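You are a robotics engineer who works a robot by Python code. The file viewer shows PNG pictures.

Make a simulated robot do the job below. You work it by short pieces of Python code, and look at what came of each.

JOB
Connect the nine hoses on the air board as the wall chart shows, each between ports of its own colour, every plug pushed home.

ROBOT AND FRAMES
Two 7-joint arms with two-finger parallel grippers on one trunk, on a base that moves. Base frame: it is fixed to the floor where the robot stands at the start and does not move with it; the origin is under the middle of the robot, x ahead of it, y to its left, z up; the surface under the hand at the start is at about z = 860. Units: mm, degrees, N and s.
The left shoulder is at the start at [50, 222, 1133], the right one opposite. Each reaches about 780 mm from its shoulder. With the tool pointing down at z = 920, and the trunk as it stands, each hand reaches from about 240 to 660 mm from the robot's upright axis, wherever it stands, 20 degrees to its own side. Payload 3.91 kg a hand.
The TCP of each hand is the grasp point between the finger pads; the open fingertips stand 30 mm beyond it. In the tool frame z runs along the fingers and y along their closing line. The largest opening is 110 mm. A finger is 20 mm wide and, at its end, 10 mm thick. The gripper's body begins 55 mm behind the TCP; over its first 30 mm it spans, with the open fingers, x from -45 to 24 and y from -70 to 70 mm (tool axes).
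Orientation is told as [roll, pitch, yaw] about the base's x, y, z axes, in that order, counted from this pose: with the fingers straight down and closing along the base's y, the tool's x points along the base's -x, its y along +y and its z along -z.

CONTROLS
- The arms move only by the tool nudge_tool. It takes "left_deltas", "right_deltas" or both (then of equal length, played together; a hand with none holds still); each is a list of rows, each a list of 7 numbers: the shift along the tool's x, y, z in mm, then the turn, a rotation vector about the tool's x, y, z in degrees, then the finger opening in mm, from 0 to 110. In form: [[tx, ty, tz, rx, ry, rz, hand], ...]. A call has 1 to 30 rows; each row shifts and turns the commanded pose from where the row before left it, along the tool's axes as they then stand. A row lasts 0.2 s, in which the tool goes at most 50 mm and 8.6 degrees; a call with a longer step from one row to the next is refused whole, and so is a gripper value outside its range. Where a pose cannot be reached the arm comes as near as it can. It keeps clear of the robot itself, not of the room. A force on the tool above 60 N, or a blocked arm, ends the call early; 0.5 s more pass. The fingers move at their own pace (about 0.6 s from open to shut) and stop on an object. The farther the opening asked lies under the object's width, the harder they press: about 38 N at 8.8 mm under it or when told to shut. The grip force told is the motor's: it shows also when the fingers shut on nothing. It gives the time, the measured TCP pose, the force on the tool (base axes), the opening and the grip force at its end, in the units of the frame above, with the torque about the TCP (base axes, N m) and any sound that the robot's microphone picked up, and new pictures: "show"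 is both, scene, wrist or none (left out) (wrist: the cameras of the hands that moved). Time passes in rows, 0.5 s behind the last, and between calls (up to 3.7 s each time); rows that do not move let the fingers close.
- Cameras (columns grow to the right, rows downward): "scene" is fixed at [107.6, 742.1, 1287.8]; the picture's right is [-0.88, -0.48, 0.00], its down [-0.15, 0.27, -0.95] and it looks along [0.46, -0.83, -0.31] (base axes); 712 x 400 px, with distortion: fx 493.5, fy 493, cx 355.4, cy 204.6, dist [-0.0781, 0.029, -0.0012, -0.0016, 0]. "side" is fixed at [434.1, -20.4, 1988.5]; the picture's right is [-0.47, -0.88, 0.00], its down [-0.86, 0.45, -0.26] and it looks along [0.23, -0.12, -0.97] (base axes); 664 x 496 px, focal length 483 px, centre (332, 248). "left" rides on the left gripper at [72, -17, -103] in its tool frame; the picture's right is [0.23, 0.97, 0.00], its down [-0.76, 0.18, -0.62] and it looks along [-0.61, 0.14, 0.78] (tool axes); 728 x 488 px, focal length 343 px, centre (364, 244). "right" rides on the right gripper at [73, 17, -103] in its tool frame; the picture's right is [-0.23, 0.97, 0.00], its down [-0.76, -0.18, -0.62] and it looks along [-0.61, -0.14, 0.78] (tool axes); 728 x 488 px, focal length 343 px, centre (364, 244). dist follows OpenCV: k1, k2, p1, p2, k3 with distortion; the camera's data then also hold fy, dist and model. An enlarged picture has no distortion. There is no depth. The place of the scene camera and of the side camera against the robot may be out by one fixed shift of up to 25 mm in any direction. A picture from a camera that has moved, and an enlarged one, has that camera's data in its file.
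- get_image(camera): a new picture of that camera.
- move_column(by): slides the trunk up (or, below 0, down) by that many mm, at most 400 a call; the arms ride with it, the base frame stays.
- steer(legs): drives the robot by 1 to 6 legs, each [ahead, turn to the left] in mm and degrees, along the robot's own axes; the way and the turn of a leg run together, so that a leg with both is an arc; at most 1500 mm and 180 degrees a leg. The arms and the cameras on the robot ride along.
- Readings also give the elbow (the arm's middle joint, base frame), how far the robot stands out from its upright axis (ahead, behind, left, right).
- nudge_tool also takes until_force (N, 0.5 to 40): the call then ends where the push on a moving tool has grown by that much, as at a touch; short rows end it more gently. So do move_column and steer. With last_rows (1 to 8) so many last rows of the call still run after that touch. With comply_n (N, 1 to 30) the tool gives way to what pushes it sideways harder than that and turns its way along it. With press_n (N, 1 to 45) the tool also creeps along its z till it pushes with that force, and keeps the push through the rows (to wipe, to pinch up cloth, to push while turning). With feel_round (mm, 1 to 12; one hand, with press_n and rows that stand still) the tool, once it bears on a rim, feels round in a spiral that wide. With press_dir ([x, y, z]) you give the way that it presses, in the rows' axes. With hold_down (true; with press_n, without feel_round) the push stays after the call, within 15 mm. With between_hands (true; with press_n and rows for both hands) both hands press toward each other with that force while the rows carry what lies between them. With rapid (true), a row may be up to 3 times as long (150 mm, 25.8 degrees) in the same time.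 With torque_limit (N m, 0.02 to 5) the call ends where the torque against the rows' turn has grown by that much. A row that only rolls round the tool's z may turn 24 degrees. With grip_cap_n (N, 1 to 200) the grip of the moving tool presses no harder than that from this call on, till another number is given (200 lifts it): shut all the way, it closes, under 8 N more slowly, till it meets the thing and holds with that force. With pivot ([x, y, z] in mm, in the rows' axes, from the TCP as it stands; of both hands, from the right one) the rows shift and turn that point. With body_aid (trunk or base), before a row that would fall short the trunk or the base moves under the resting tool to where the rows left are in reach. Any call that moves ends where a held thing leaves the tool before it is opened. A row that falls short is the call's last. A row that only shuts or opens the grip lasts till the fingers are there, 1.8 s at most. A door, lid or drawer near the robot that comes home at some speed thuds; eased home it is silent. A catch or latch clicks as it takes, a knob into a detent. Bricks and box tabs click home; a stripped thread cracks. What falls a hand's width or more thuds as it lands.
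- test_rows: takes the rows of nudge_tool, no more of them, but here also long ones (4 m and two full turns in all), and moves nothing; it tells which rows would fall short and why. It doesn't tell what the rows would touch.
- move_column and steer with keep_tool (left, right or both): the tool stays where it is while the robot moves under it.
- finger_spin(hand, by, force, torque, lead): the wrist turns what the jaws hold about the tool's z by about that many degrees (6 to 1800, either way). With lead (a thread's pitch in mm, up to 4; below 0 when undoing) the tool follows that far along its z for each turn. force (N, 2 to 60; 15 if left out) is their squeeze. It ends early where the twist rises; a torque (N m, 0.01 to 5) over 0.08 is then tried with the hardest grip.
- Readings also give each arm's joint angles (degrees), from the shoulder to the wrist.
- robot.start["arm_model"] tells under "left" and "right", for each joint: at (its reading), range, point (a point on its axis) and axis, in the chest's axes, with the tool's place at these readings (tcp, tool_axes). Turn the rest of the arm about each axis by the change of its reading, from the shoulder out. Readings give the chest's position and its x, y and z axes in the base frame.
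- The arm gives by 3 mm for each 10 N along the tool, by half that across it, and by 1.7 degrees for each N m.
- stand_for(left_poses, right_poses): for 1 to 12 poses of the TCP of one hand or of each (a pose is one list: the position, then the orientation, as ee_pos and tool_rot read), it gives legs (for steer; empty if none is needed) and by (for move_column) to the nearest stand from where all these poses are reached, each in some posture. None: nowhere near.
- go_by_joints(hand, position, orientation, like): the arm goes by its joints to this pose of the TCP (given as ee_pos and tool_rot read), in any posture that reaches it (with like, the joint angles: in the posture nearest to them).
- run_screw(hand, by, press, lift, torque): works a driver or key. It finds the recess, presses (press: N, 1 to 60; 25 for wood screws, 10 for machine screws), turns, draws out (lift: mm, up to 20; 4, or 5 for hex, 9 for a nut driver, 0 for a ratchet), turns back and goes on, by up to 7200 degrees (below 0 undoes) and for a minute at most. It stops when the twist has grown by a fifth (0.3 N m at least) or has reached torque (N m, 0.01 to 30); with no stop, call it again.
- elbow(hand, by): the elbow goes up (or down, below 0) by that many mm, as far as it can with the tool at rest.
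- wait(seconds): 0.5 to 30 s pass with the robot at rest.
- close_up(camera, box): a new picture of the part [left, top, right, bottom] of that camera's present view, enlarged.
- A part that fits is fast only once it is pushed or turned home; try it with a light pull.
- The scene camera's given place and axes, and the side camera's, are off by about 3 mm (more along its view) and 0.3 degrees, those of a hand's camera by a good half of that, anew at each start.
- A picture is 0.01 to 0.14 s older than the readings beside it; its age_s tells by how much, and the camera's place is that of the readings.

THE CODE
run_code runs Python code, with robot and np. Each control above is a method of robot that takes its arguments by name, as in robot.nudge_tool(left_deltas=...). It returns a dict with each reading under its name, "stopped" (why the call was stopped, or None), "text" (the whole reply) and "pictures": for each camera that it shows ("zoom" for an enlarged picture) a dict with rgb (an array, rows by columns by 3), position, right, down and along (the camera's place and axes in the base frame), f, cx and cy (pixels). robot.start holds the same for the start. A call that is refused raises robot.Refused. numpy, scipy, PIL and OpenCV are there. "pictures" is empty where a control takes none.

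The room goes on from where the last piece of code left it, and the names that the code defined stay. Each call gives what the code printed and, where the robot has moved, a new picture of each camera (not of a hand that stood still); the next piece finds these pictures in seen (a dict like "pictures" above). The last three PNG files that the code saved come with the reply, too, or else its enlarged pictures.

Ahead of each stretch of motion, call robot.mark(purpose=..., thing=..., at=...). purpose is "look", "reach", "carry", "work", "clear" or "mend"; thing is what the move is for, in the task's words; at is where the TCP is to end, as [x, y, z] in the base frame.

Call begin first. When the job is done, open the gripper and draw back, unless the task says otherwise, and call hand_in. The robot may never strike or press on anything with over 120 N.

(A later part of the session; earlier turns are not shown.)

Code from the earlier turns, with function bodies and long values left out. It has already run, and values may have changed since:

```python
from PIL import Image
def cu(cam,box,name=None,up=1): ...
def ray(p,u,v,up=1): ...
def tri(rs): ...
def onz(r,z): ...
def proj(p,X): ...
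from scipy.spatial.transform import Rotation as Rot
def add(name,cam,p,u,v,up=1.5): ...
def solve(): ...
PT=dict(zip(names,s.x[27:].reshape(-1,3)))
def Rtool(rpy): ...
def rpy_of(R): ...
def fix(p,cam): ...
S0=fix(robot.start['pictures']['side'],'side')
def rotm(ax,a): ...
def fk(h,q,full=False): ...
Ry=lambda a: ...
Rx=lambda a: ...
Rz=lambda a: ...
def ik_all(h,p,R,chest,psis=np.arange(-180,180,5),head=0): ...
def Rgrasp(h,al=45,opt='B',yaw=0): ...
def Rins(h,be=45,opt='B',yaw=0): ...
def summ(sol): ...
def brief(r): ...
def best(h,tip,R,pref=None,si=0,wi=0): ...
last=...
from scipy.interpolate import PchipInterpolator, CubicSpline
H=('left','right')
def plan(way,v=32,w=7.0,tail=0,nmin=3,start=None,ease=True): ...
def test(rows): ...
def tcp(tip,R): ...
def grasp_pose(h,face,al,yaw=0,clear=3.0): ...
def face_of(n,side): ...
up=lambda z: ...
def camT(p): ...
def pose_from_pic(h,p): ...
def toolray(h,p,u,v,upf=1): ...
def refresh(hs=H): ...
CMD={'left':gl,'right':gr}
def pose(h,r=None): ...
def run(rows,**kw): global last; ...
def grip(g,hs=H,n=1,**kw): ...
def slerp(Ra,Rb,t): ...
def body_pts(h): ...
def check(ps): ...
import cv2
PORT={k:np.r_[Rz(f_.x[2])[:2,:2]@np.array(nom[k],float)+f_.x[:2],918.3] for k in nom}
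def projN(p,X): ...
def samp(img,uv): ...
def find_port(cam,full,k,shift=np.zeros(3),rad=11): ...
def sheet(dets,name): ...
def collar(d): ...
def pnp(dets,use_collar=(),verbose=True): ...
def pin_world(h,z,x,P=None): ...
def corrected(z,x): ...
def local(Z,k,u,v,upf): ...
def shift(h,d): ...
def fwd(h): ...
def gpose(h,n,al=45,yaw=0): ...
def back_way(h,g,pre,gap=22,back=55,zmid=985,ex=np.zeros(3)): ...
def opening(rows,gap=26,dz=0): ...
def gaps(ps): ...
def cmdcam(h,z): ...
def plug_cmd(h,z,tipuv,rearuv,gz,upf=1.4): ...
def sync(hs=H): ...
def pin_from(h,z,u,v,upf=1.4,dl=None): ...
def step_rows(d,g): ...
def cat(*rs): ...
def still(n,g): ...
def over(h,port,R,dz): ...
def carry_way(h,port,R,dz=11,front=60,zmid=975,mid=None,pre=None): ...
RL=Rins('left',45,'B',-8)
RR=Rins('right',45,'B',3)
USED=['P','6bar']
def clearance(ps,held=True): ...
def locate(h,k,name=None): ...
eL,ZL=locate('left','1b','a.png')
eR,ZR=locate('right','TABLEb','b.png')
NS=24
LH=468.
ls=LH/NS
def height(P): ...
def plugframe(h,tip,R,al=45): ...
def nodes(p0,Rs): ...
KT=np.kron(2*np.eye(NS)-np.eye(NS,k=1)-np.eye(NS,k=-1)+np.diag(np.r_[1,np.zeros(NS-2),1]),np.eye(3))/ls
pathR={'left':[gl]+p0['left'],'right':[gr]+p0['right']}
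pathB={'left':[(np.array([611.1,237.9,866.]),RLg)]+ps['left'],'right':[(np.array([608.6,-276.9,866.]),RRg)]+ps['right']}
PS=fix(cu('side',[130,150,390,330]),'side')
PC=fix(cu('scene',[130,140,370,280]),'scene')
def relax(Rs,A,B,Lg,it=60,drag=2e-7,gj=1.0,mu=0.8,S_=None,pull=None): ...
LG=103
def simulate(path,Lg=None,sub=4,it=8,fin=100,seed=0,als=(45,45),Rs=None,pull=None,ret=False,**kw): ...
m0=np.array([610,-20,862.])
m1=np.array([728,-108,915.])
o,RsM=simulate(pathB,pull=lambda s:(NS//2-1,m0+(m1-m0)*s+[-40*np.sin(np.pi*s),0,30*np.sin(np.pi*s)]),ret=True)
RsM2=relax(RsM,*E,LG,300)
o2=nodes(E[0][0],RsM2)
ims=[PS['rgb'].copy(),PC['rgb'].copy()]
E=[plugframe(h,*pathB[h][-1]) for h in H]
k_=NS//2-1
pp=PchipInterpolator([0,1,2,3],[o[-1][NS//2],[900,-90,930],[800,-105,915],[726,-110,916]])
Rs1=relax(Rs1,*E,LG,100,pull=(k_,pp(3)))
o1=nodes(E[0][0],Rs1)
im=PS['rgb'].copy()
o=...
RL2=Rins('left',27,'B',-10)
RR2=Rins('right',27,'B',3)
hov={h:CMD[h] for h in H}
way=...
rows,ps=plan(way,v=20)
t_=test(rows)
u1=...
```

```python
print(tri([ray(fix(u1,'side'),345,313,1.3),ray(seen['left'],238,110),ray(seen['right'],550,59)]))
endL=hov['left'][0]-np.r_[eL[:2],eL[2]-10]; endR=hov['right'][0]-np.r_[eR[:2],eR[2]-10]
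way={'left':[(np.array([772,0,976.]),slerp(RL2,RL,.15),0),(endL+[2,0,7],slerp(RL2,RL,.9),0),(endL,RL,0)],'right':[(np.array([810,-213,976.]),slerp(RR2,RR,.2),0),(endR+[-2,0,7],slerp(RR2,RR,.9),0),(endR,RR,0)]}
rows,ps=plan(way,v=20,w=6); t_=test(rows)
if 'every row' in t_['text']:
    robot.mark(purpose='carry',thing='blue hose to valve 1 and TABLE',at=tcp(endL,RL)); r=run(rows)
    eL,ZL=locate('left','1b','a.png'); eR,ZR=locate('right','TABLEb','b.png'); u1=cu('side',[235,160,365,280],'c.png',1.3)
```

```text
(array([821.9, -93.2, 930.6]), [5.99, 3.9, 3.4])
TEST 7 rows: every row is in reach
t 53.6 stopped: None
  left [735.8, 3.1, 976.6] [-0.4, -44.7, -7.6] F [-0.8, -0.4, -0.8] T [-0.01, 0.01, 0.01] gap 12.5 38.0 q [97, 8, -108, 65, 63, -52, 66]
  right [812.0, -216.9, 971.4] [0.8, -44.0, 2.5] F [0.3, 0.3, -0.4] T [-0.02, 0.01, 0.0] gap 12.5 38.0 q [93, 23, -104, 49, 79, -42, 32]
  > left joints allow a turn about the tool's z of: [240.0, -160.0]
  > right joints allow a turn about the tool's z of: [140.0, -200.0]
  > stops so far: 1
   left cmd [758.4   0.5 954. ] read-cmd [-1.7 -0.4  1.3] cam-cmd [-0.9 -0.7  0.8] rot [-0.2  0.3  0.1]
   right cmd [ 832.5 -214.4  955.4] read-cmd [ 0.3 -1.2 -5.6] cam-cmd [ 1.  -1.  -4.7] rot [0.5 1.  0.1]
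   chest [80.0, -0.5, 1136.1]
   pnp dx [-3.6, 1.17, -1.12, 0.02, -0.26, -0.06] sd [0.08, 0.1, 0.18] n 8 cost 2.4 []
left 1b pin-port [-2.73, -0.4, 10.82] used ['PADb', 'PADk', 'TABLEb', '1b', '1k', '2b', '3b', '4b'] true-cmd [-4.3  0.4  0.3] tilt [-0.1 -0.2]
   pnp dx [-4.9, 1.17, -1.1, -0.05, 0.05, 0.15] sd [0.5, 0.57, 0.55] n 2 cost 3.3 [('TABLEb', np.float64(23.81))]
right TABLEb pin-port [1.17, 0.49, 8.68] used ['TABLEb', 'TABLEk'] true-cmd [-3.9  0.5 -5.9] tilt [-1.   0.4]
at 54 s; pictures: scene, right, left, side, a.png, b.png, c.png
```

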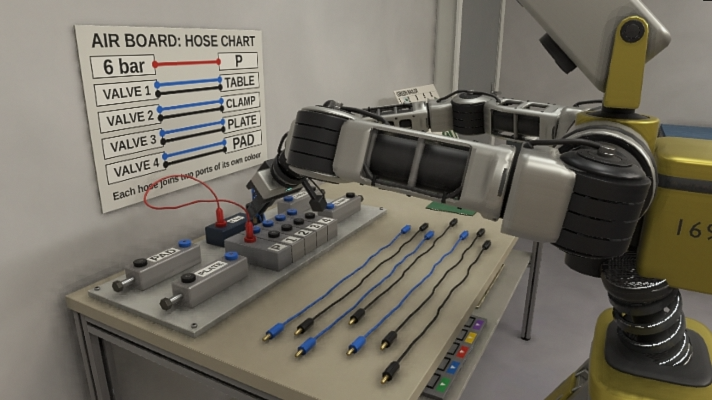

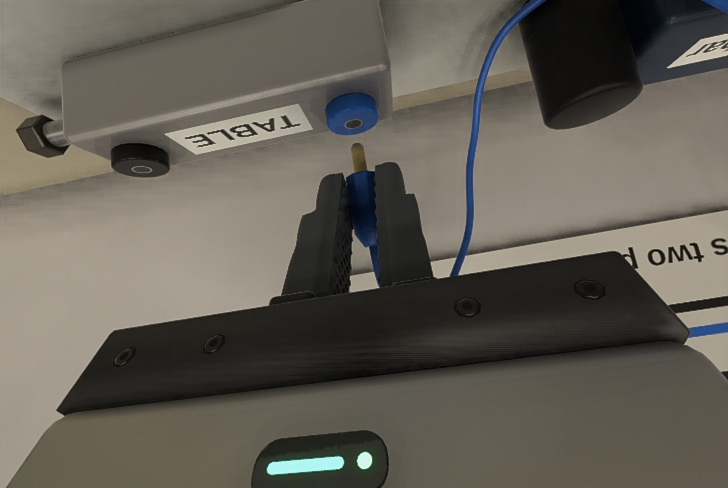

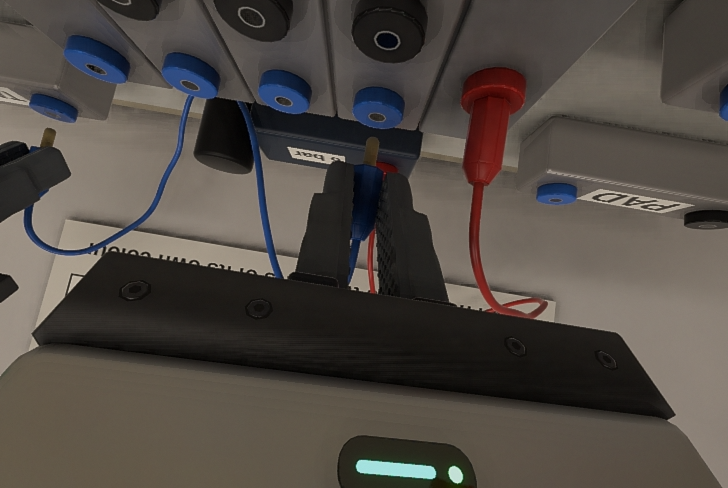

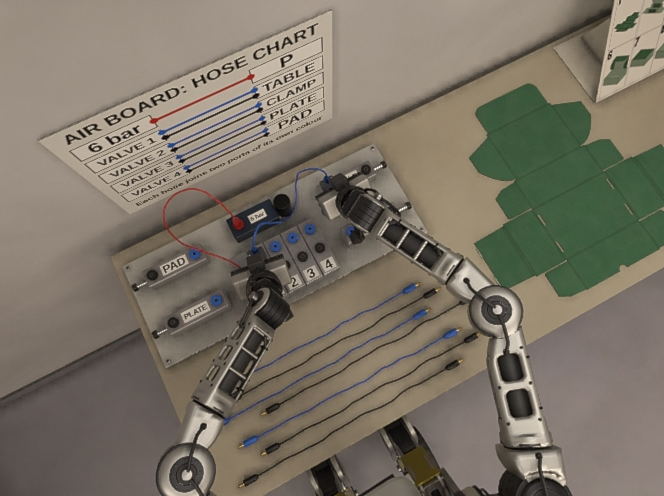

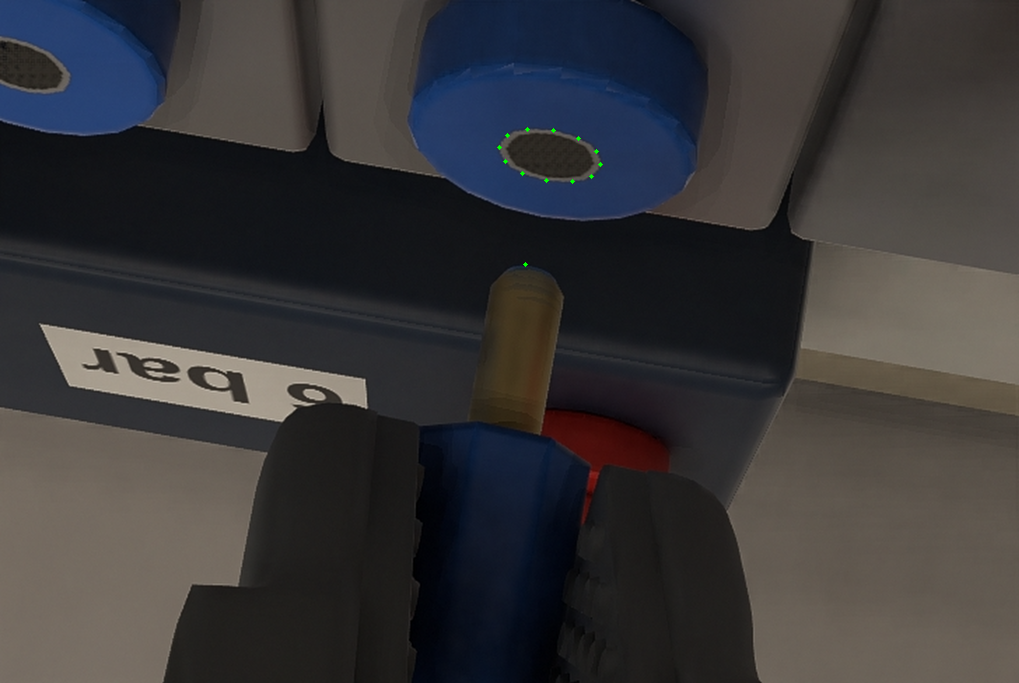

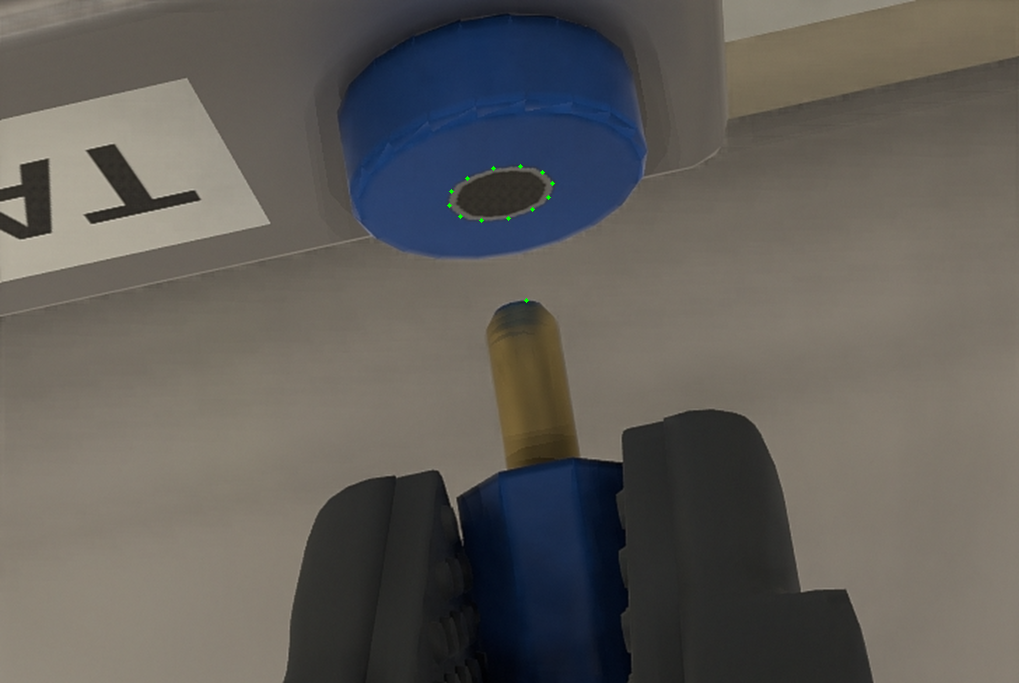

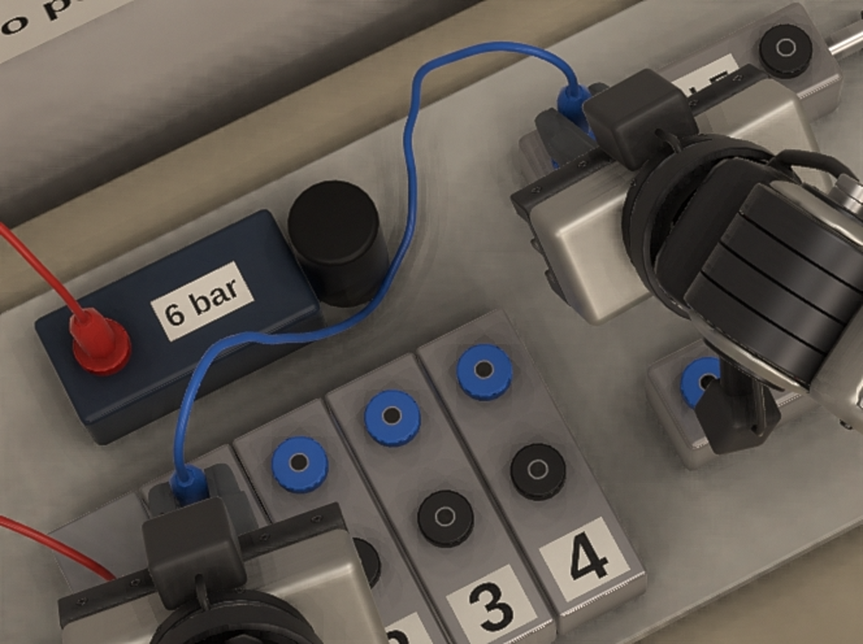

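```python
def settle(eL,eR,dz=2.5):
    way={h:[shift(h,[-e[0],-e[1],-(e[2]-dz)*.55]),shift(h,[-e[0],-e[1],-(e[2]-dz)])] for h,e in(('left',eL),('right',eR))}
    rows,ps=plan(way,v=5); return run(rows)
robot.mark(purpose='work',thing='blue plugs into valve 1 and TABLE',at=tcp(CMD['left'][0]-up(24),RL))
r=settle(eL,eR)
eL,ZL=locate('left','1b','a.png'); eR,ZR=locate('right','TABLEb','b.png')
q=cu('left',[10,80,92,162],'c.png',1.3)
```

```text
t 54.7 stopped: None
  left [740.4, 3.6, 967.3] [-0.3, -44.5, -7.5] F [-0.5, 0.2, -0.1] T [0.0, -0.05, 0.05] gap 12.5 37.7 q [96, 7, -108, 64, 63, -51, 65]
  right [807.7, -218.8, 966.4] [0.9, -44.0, 2.5] F [0.5, -0.1, 0.5] T [0.01, 0.0, 0.03] gap 12.5 38.3 q [92, 24, -104, 50, 78, -42, 33]
  > left joints allow a turn about the tool's z of: [240.0, -160.0]
  > right joints allow a turn about the tool's z of: [140.0, -200.0]
  > stops so far: 1
   left cmd [761.1   0.9 945.7] read-cmd [ 0.1 -0.2  0.2] cam-cmd [-0.1  0.5  0.8] rot [-0.1  0.5  0.3]
   right cmd [ 831.3 -214.9  949.3] read-cmd [-2.8 -2.5 -4.4] cam-cmd [-1.  -2.8 -2.3] rot [0.6 1.  0.1]
   chest [80.0, -0.6, 1136.1]
   pnp dx [-3.19, 1.7, -1.66, -0.04, -0.2, -0.09] sd [0.1, 0.11, 0.21] n 8 cost 2.2 []
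left 1b pin-port [1.11, 1.57, 1.81] used ['PADb', 'PADk', '1b', '1k', '2b', '2k', '3b', '4b'] true-cmd [-3.1  1.9 -0.3] tilt [-0.2 -0.2]
   pnp dx [-3.92, 2.35, -2.09, 0.03, 0.06, 0.16] sd [0.5, 0.58, 0.56] n 2 cost 4.0 [('TABLEb', np.float64(23.75))]
right TABLEb pin-port [-1.11, -0.47, 3.85] used ['TABLEb', 'TABLEk'] true-cmd [-5.   0.  -4.6] tilt [-1.1  0.4]
at 55 s; pictures: scene, right, left, side, a.png, b.png, c.png
```

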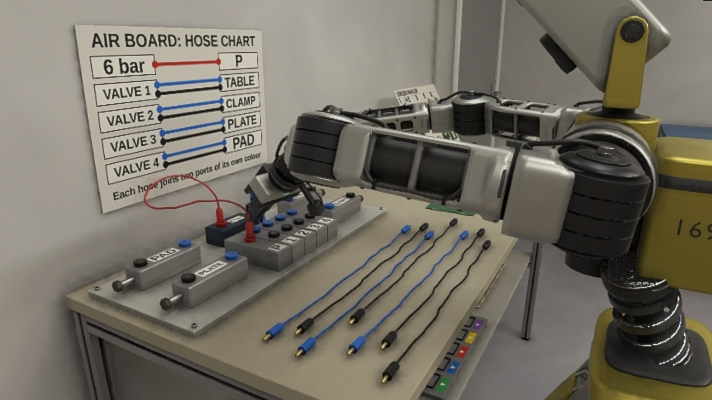

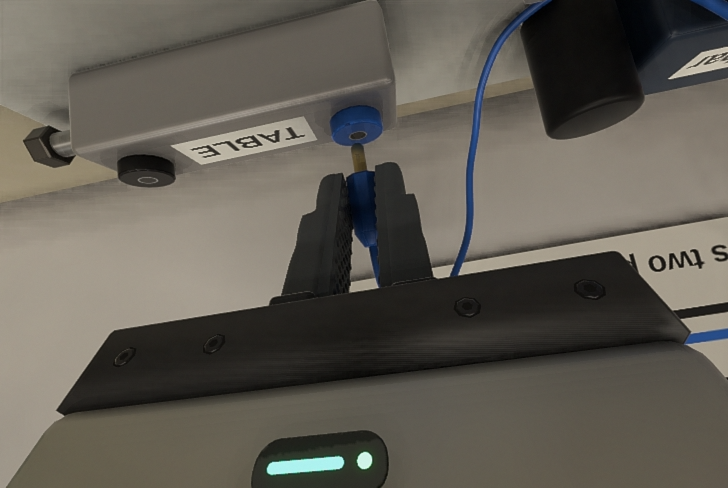

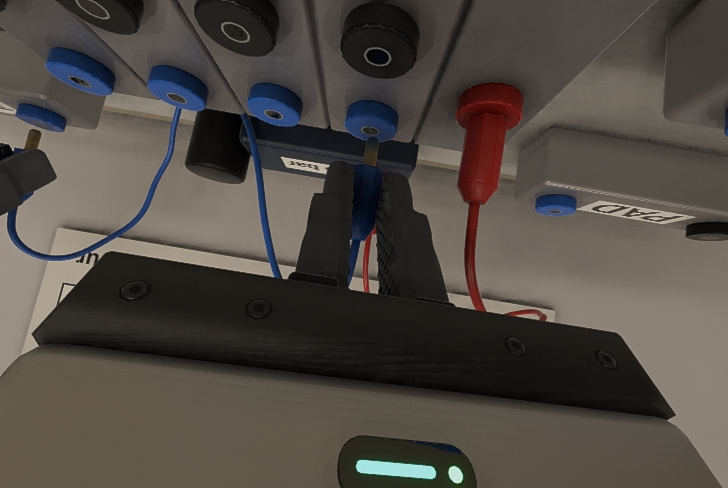

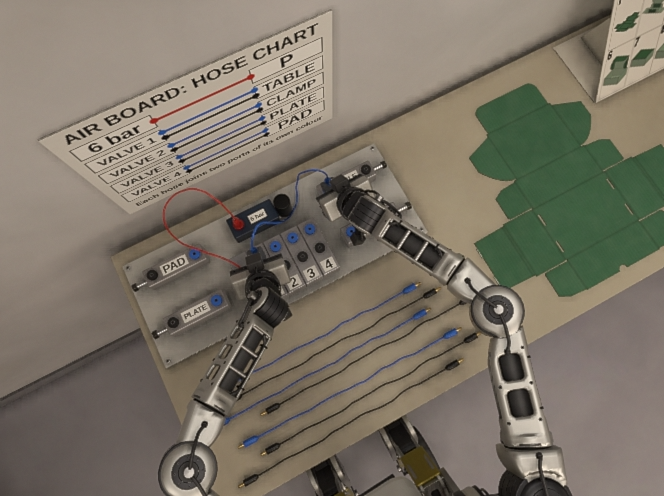

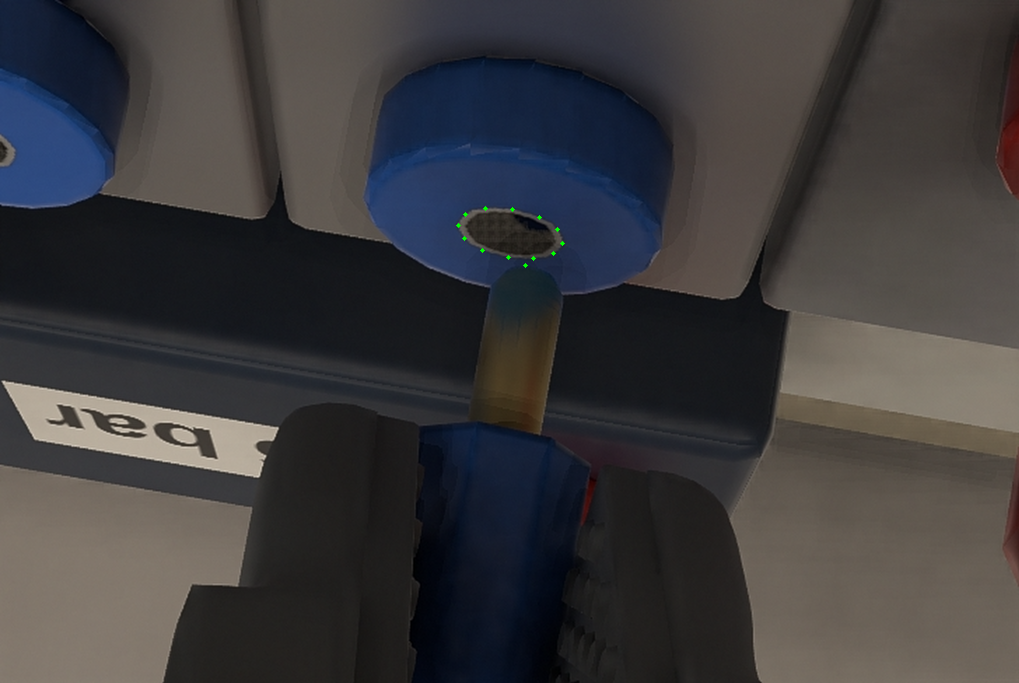

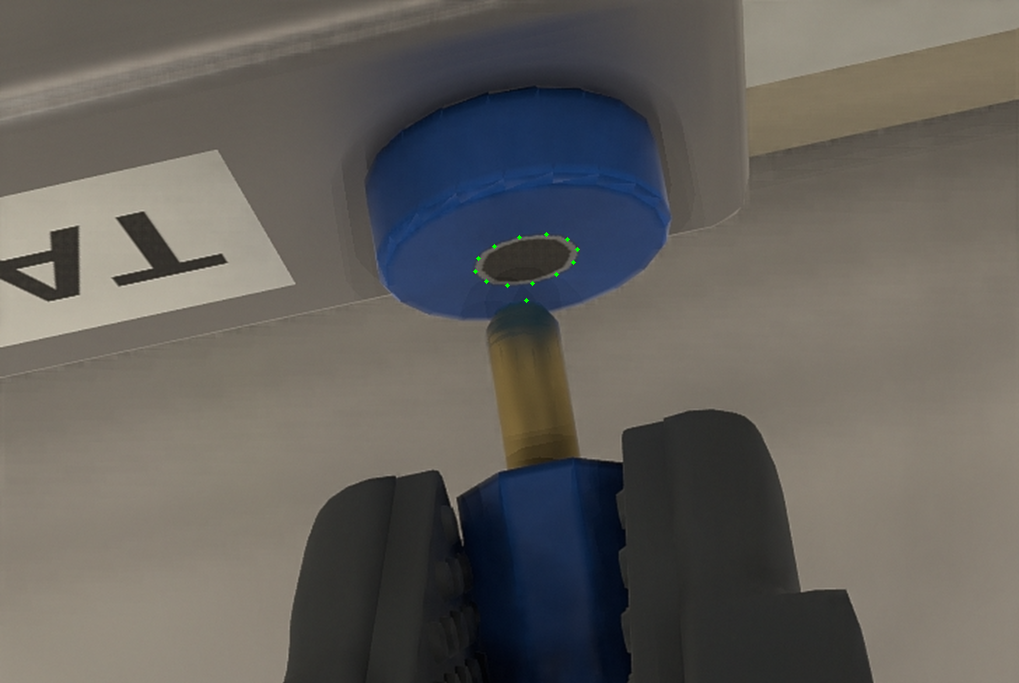

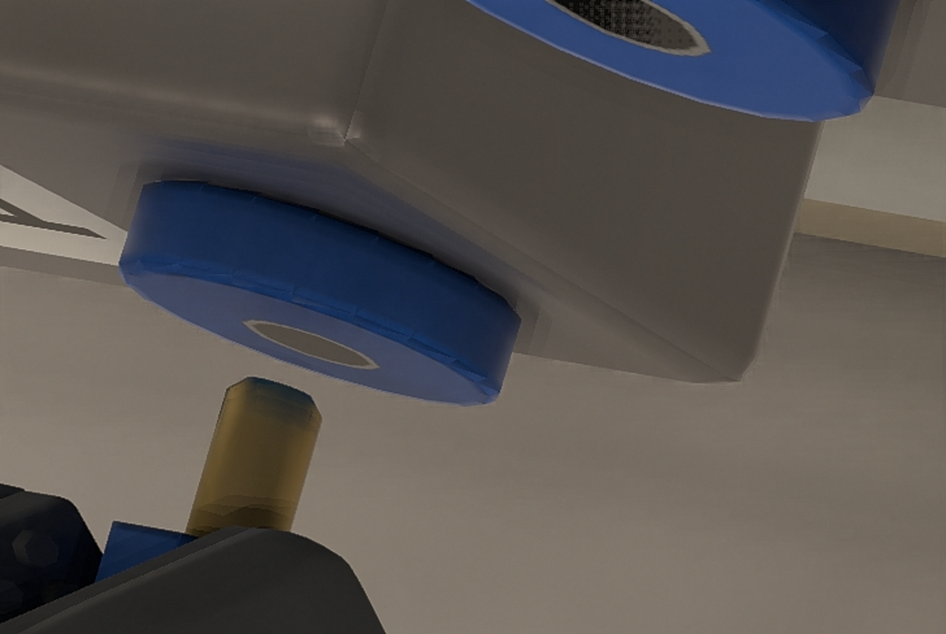

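```python
Zq=dict(q,**{k:ZL[k] for k in('position','right','down','along')}); print(projN(Zq,PORT['TABLEb'])*1.3,projN(Zq,PORT['TABLEb']+eR)*1.3)
def enter(eL,eR,k=.7,depth=7.5,f=9):
    way={h:[shift(h,[-k*e[0],-k*e[1],-max(e[2]-1.5,0)]),shift(h,[-k*e[0],-k*e[1],-e[2]-depth])] for h,e in(('left',eL),('right',eR))}
    rows,ps=plan(way,v=3.5,tail=2); r=run(rows,until_force=f); print('mean',r.get('left_mean force'),r.get('right_mean force'))
    cu('left',[310,100,430,220],'a.png',1.); cu('right',[295,100,415,220],'b.png',1.); return r
r=enter(eL,eR)
```

```text
[312.2 347.1] [281.2 382.9]
t 56.5 stopped: None
  left [738.4, 2.4, 960.2] [-0.5, -44.7, -7.6] F [-1.0, -1.9, 3.4] T [-0.08, -0.03, -0.04] gap 12.5 38.1 q [95, 7, -108, 64, 62, -50, 66]
  right [808.6, -214.6, 957.7] [0.6, -44.7, 2.8] F [-1.3, 1.4, 3.7] T [0.03, -0.05, 0.01] gap 12.5 37.9 q [91, 24, -104, 50, 77, -40, 34]
  > left joints allow a turn about the tool's z of: [240.0, -160.0]
  > right joints allow a turn about the tool's z of: [140.0, -200.0]
  > stops so far: 1
   left cmd [760.3  -0.2 936.4] read-cmd [-1.1 -0.5  2.5] cam-cmd [-1.6  0.5  1.9] rot [-0.3  0.3  0. ]
   right cmd [ 832.1 -214.6  937.9] read-cmd [-2.4  1.3 -1.5] cam-cmd [-1.7  0.2 -1.3] rot [0.4 0.3 0.2]
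   chest [80.2, 0.9, 1135.2]
mean [-1.27, -0.79, 3.64] [-0.96, 0.57, 3.41]
at 57 s; pictures: scene, right, left, side, a.png, b.png
```

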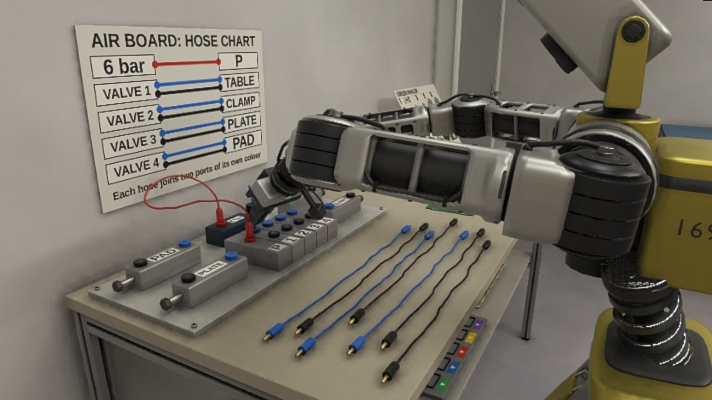

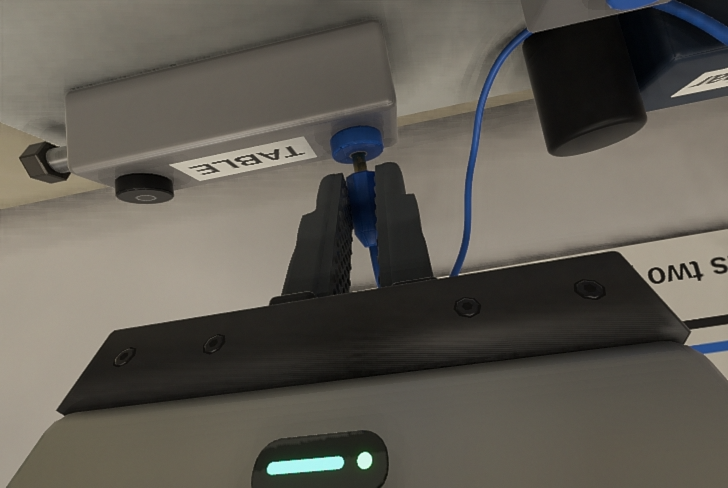

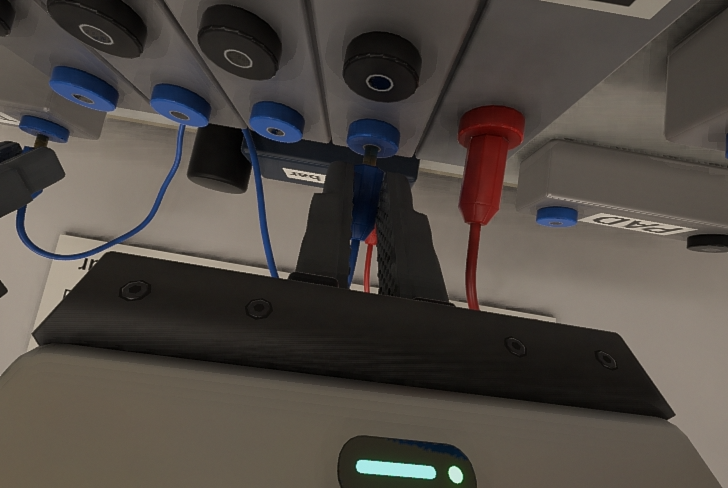

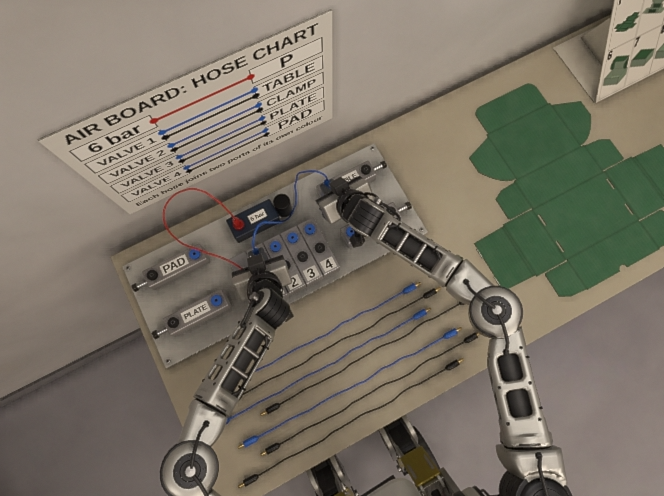

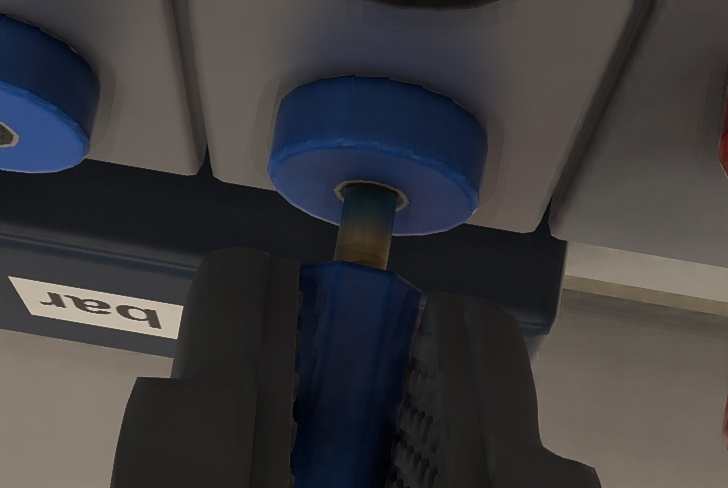

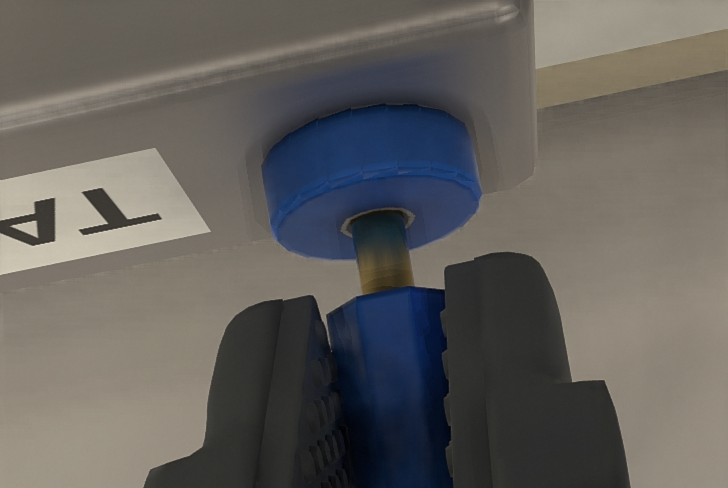

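```python
def vrows(h,dzs,lat=(0,0),g=0):
    R=CMD[h][1]; out=[]
    for i,dz in enumerate(dzs):
        d=np.array([lat[0]/2,lat[1]/2,dz]) if i<2 else up(dz); out.append([*map(float,R.T@d),0,0,0,g])
    return out
def home(push=(21.5,21.5),pull=(13.5,13.5),lat=None):
    rows={}
    for h,p,u in zip(H,push,pull):
        F=np.array(last.get(h+'_mean force',last[h+'_wrist_force'])); l=F[:2]*0.2 if lat is None else lat[h]
        rows[h+'_deltas']=vrows(h,[-p*x for x in(.2,.2,.2,.18,.14,.08)]+[0,0]+[u*x for x in(.45,.35,.2)]+[0,0,0],l)
    r=run(rows); print('mean',r.get('left_mean force'),r.get('right_mean force'))
    cu('left',[310,110,430,230],'a.png',1.); cu('right',[295,110,415,230],'b.png',1.); return r
r=home()
```

```text
t 59.4 stopped: None
  left [738.2, 2.0, 948.9] [-0.3, -44.6, -7.6] F [-4.2, 0.8, 0.0] T [-0.06, 0.07, -0.01] gap 12.5 38.4 q [94, 7, -109, 63, 61, -49, 67]
  right [809.4, -215.0, 948.6] [0.5, -44.5, 2.8] F [-3.2, 0.8, 3.2] T [0.04, -0.01, 0.0] gap 12.5 38.0 q [90, 24, -104, 49, 76, -40, 34]
  > left joints allow a turn about the tool's z of: [240.0, -160.0]
  > right joints allow a turn about the tool's z of: [140.0, -200.0]
  > heard: snap
  > stops so far: 1
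   left cmd [760.1  -0.4 928.4] read-cmd [-1.  -0.6 -0.9] cam-cmd [-1.9  0.3 -0.3] rot [-0.2  0.4  0.2]
   right cmd [ 831.9 -214.4  929.9] read-cmd [-1.5  0.7 -2.7] cam-cmd [-1.4 -0.9 -1.9] rot [0.3 0.5 0.2]
   chest [78.1, 0.2, 1136.2]
mean [-3.52, -0.11, -0.4] [-3.12, 0.67, 3.69]
at 59 s; pictures: scene, right, left, side, a.png, b.png
```

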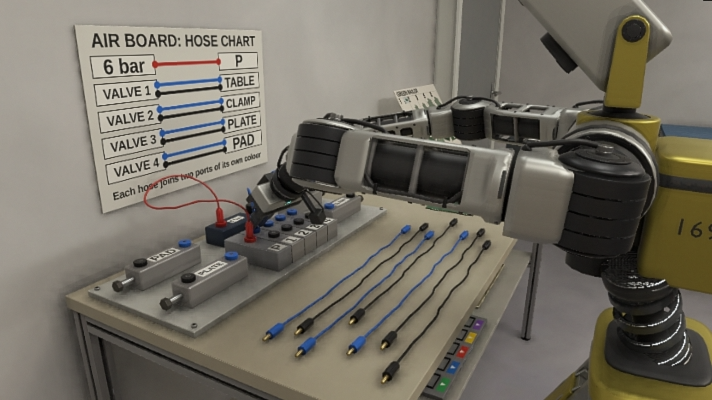

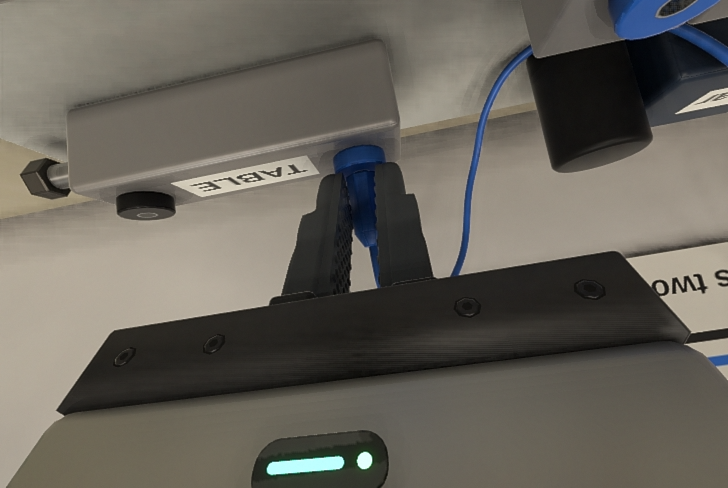

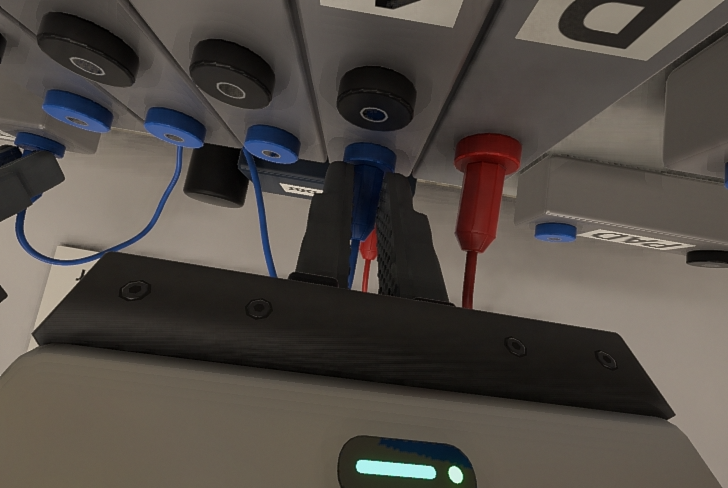

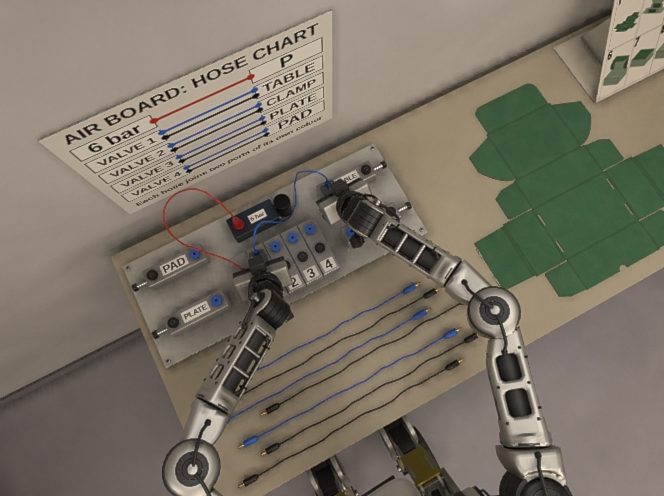

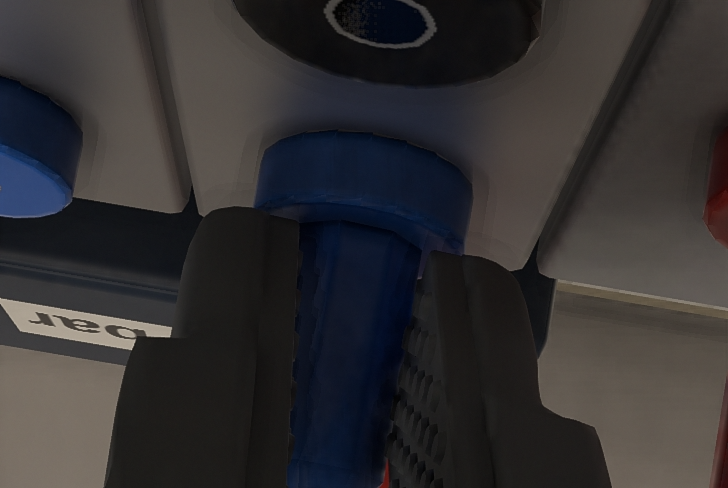

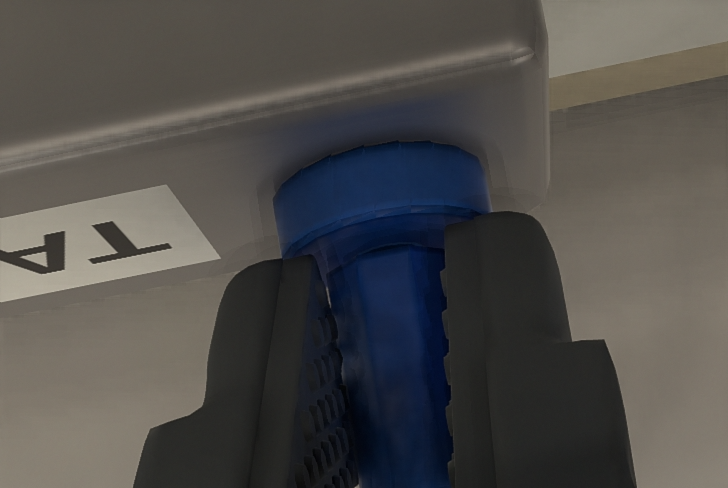

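```python
robot.mark(purpose='mend',thing='blue plug in TABLE',at=tcp(*CMD['right']))
rows={'right_deltas':vrows('right',[2.5],(-1.2,0),0)+[[0,0,0,0,0,0,19]]+vrows('right',[2.5,1.5],(0,0),19)+[[0,0,0,0,0,0,0]]+vrows('right',[-4,-4,-3.5,-2,0,0])}
r=run(rows); print(r.get('right_mean force'))
z=cu('right',[295,110,415,230],'b.png',1.)
```

```text
t 62.5 stopped: None
  left [738.2, 2.1, 948.9] [-0.5, -44.7, -7.6] F [-2.0, -1.1, -4.0] T [-0.05, 0.07, -0.02] gap 12.5 38.2 q [96, 6, -111, 63, 63, -48, 67]
  right [808.2, -215.7, 952.1] [0.7, -45.7, 2.7] F [-6.1, 0.1, 17.8] T [0.0, -0.15, 0.03] gap 12.5 38.8 q [92, 24, -107, 50, 77, -38, 36]
  > right joints allow a turn about the tool's z of: [140.0, -200.0]
  > heard: snap
  > stops so far: 1
   left cmd [760.1  -0.4 928.4] read-cmd [-1.  -0.6 -0.8] cam-cmd [-1.9  0.2 -0.3] rot [-0.3  0.3  0. ]
   right cmd [ 831.3 -214.4  922.9] read-cmd [-1.7  0.1  8.2] cam-cmd [-1.  -0.8  9.9] rot [ 0.5 -0.7  0.2]
   chest [78.4, 0.6, 1131.6]
[-5.41, -0.04, 17.35]
at 63 s; pictures: scene, right, side, b.png
```

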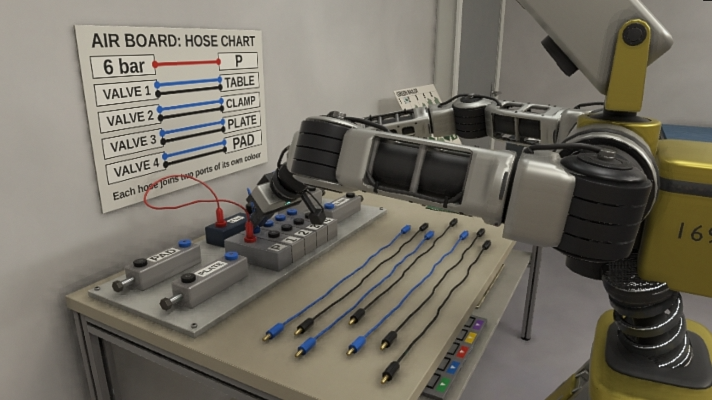

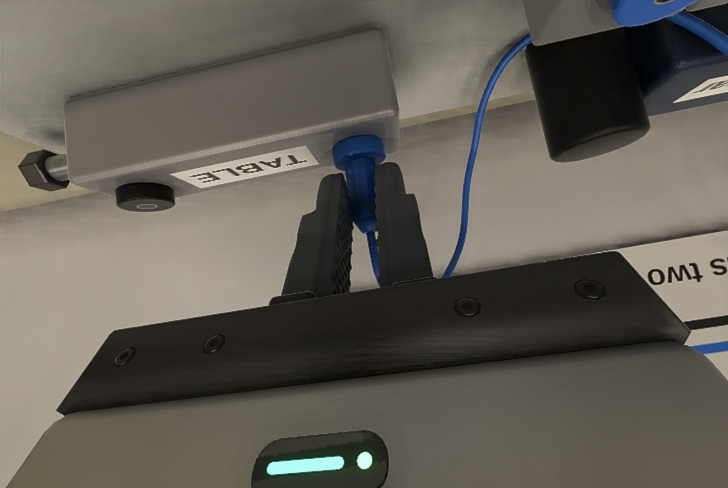

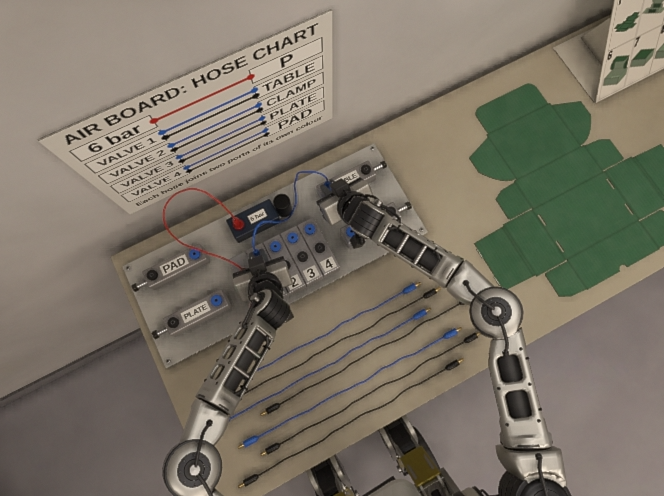

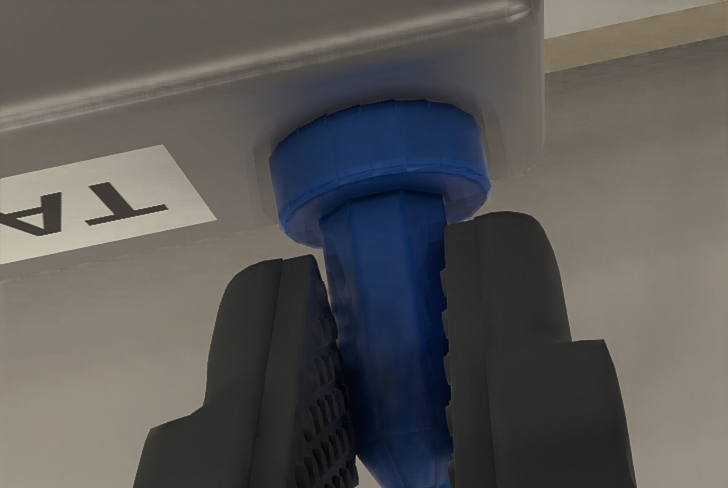

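```python
robot.mark(purpose='work',thing='blue plug in TABLE, light pull',at=tcp(*CMD['right']))
r=run({'right_deltas':vrows('right',[6,5,2.5,0,0,0],(-.8,0))}); print(r.get('right_mean force'))
USED+=['1b','TABLEb']
img=S0['rgb'].astype(float); SHP={}
from scipy.ndimage import gaussian_filter1d
im=cv2.resize(S0['rgb'],None,fx=3,fy=3)
for n in range(1,10):
    a,b=PT[f'Lr{n}'],PT[f'Rr{n}']; ys=np.arange(a[1],b[1],-3.); xs=[]; x=a[0]
    for y in ys:
        g_=x+np.arange(-6,6.1,.5); zc=861+4.5*max(0,1-min(a[1]-y,y-b[1])/60); c=samp(img,projN(S0,np.c_[g_,g_*0+y,g_*0+zc])); d=c[:,1].max()-c[:,1] if n!=1 and n!=3 and n!=5 and n!=7 else c[:,0].max()-c[:,0]
        w=np.clip(d-.55*d.max(),0,None)+1e-9; x=(g_*w).sum()/w.sum(); xs.append(x)
    xs=gaussian_filter1d(xs,1.5,mode='nearest'); SHP[n]=np.c_[xs,ys]
    print(n,round(np.linalg.norm(np.diff(SHP[n],axis=0),axis=1).sum()+ys[-1]-b[1],1),(xs-np.linspace(a[0],b[0],len(xs)))[::6].round().astype(int).tolist())
```

```text
t 63.8 stopped: None
  left [738.5, 2.0, 949.0] [-0.4, -44.4, -7.7] F [-6.6, 0.1, -2.0] T [-0.01, 0.25, 0.03] gap 12.5 38.4 q [96, 6, -111, 63, 63, -49, 67]
  right [809.2, -216.2, 952.2] [0.8, -44.8, 2.8] F [1.6, 2.5, -0.6] T [0.03, -0.14, 0.03] gap 12.5 37.7 q [92, 24, -107, 50, 78, -39, 35]
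  > right joints allow a turn about the tool's z of: [140.0, -200.0]
  > stops so far: 1
   left cmd [760.1  -0.4 928.4] read-cmd [-0.8 -0.7 -0.8] cam-cmd [-1.2  0.3 -0.9] rot [-0.2  0.6  0. ]
   right cmd [ 830.5 -214.4  936.4] read-cmd [-0.2 -0.3 -5.5] cam-cmd [ 0.  -1.6 -3.7] rot [0.6 0.2 0.4]
   chest [80.7, 0.6, 1133.3]
[2.27, 3.23, 0.12]
1 466.9 [3, 3, 2, 3, 3, 2, 1, 0, 1, 2, 3, 2, 1, 0, -1, -1, 1, 4, 3, 3, 4, 1, -1, 1, 2, 2]
2 465.8 [1, 1, 2, 1, 1, 1, -2, -2, -1, 1, 0, 2, 3, 4, 2, -1, -3, -2, 0, 2, 2, 1, 1, 0, 0, 0]
3 465.8 [2, 1, 1, 1, 2, 1, 0, -1, 1, 1, 2, 1, 0, -1, -2, -2, 0, 3, 2, 2, 3, 0, -2, -1, 0, 0]
4 466.5 [1, 1, 1, 2, 2, 0, 0, -1, -2, -1, 2, 2, 2, 2, 3, 1, -2, -3, -3, 0, 2, 2, 0, 0, 0, 0]
5 465.8 [1, 1, 0, 1, 2, 1, 0, -1, 0, 1, 2, 1, 0, -1, -2, -2, 0, 3, 2, 2, 3, -1, -2, -1, 0, 0]
6 466.3 [1, 1, 2, 3, 2, 0, 0, -1, -2, -1, 2, 2, 2, 3, 3, 2, -1, -3, -3, 0, 3, 3, 0, 0, 0, 0]
7 465.7 [0, 1, 0, 1, 2, 1, 0, -1, 0, 1, 2, 1, -1, -1, -2, -2, 1, 3, 2, 2, 3, 0, -2, -1, 0, 0]
8 466.0 [1, 1, 1, 2, 2, 0, -1, -1, -2, -1, 2, 2, 2, 3, 3, 2, -1, -3, -3, 0, 3, 3, 0, 0, 0, 0]
9 466.2 [1, 1, 1, 2, 2, 0, -1, -1, -2, -1, 2, 2, 2, 3, 3, 2, -1, -3, -3, 0, 3, 3, 0, 0, 0, 0]
at 64 s; pictures: scene, side
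```

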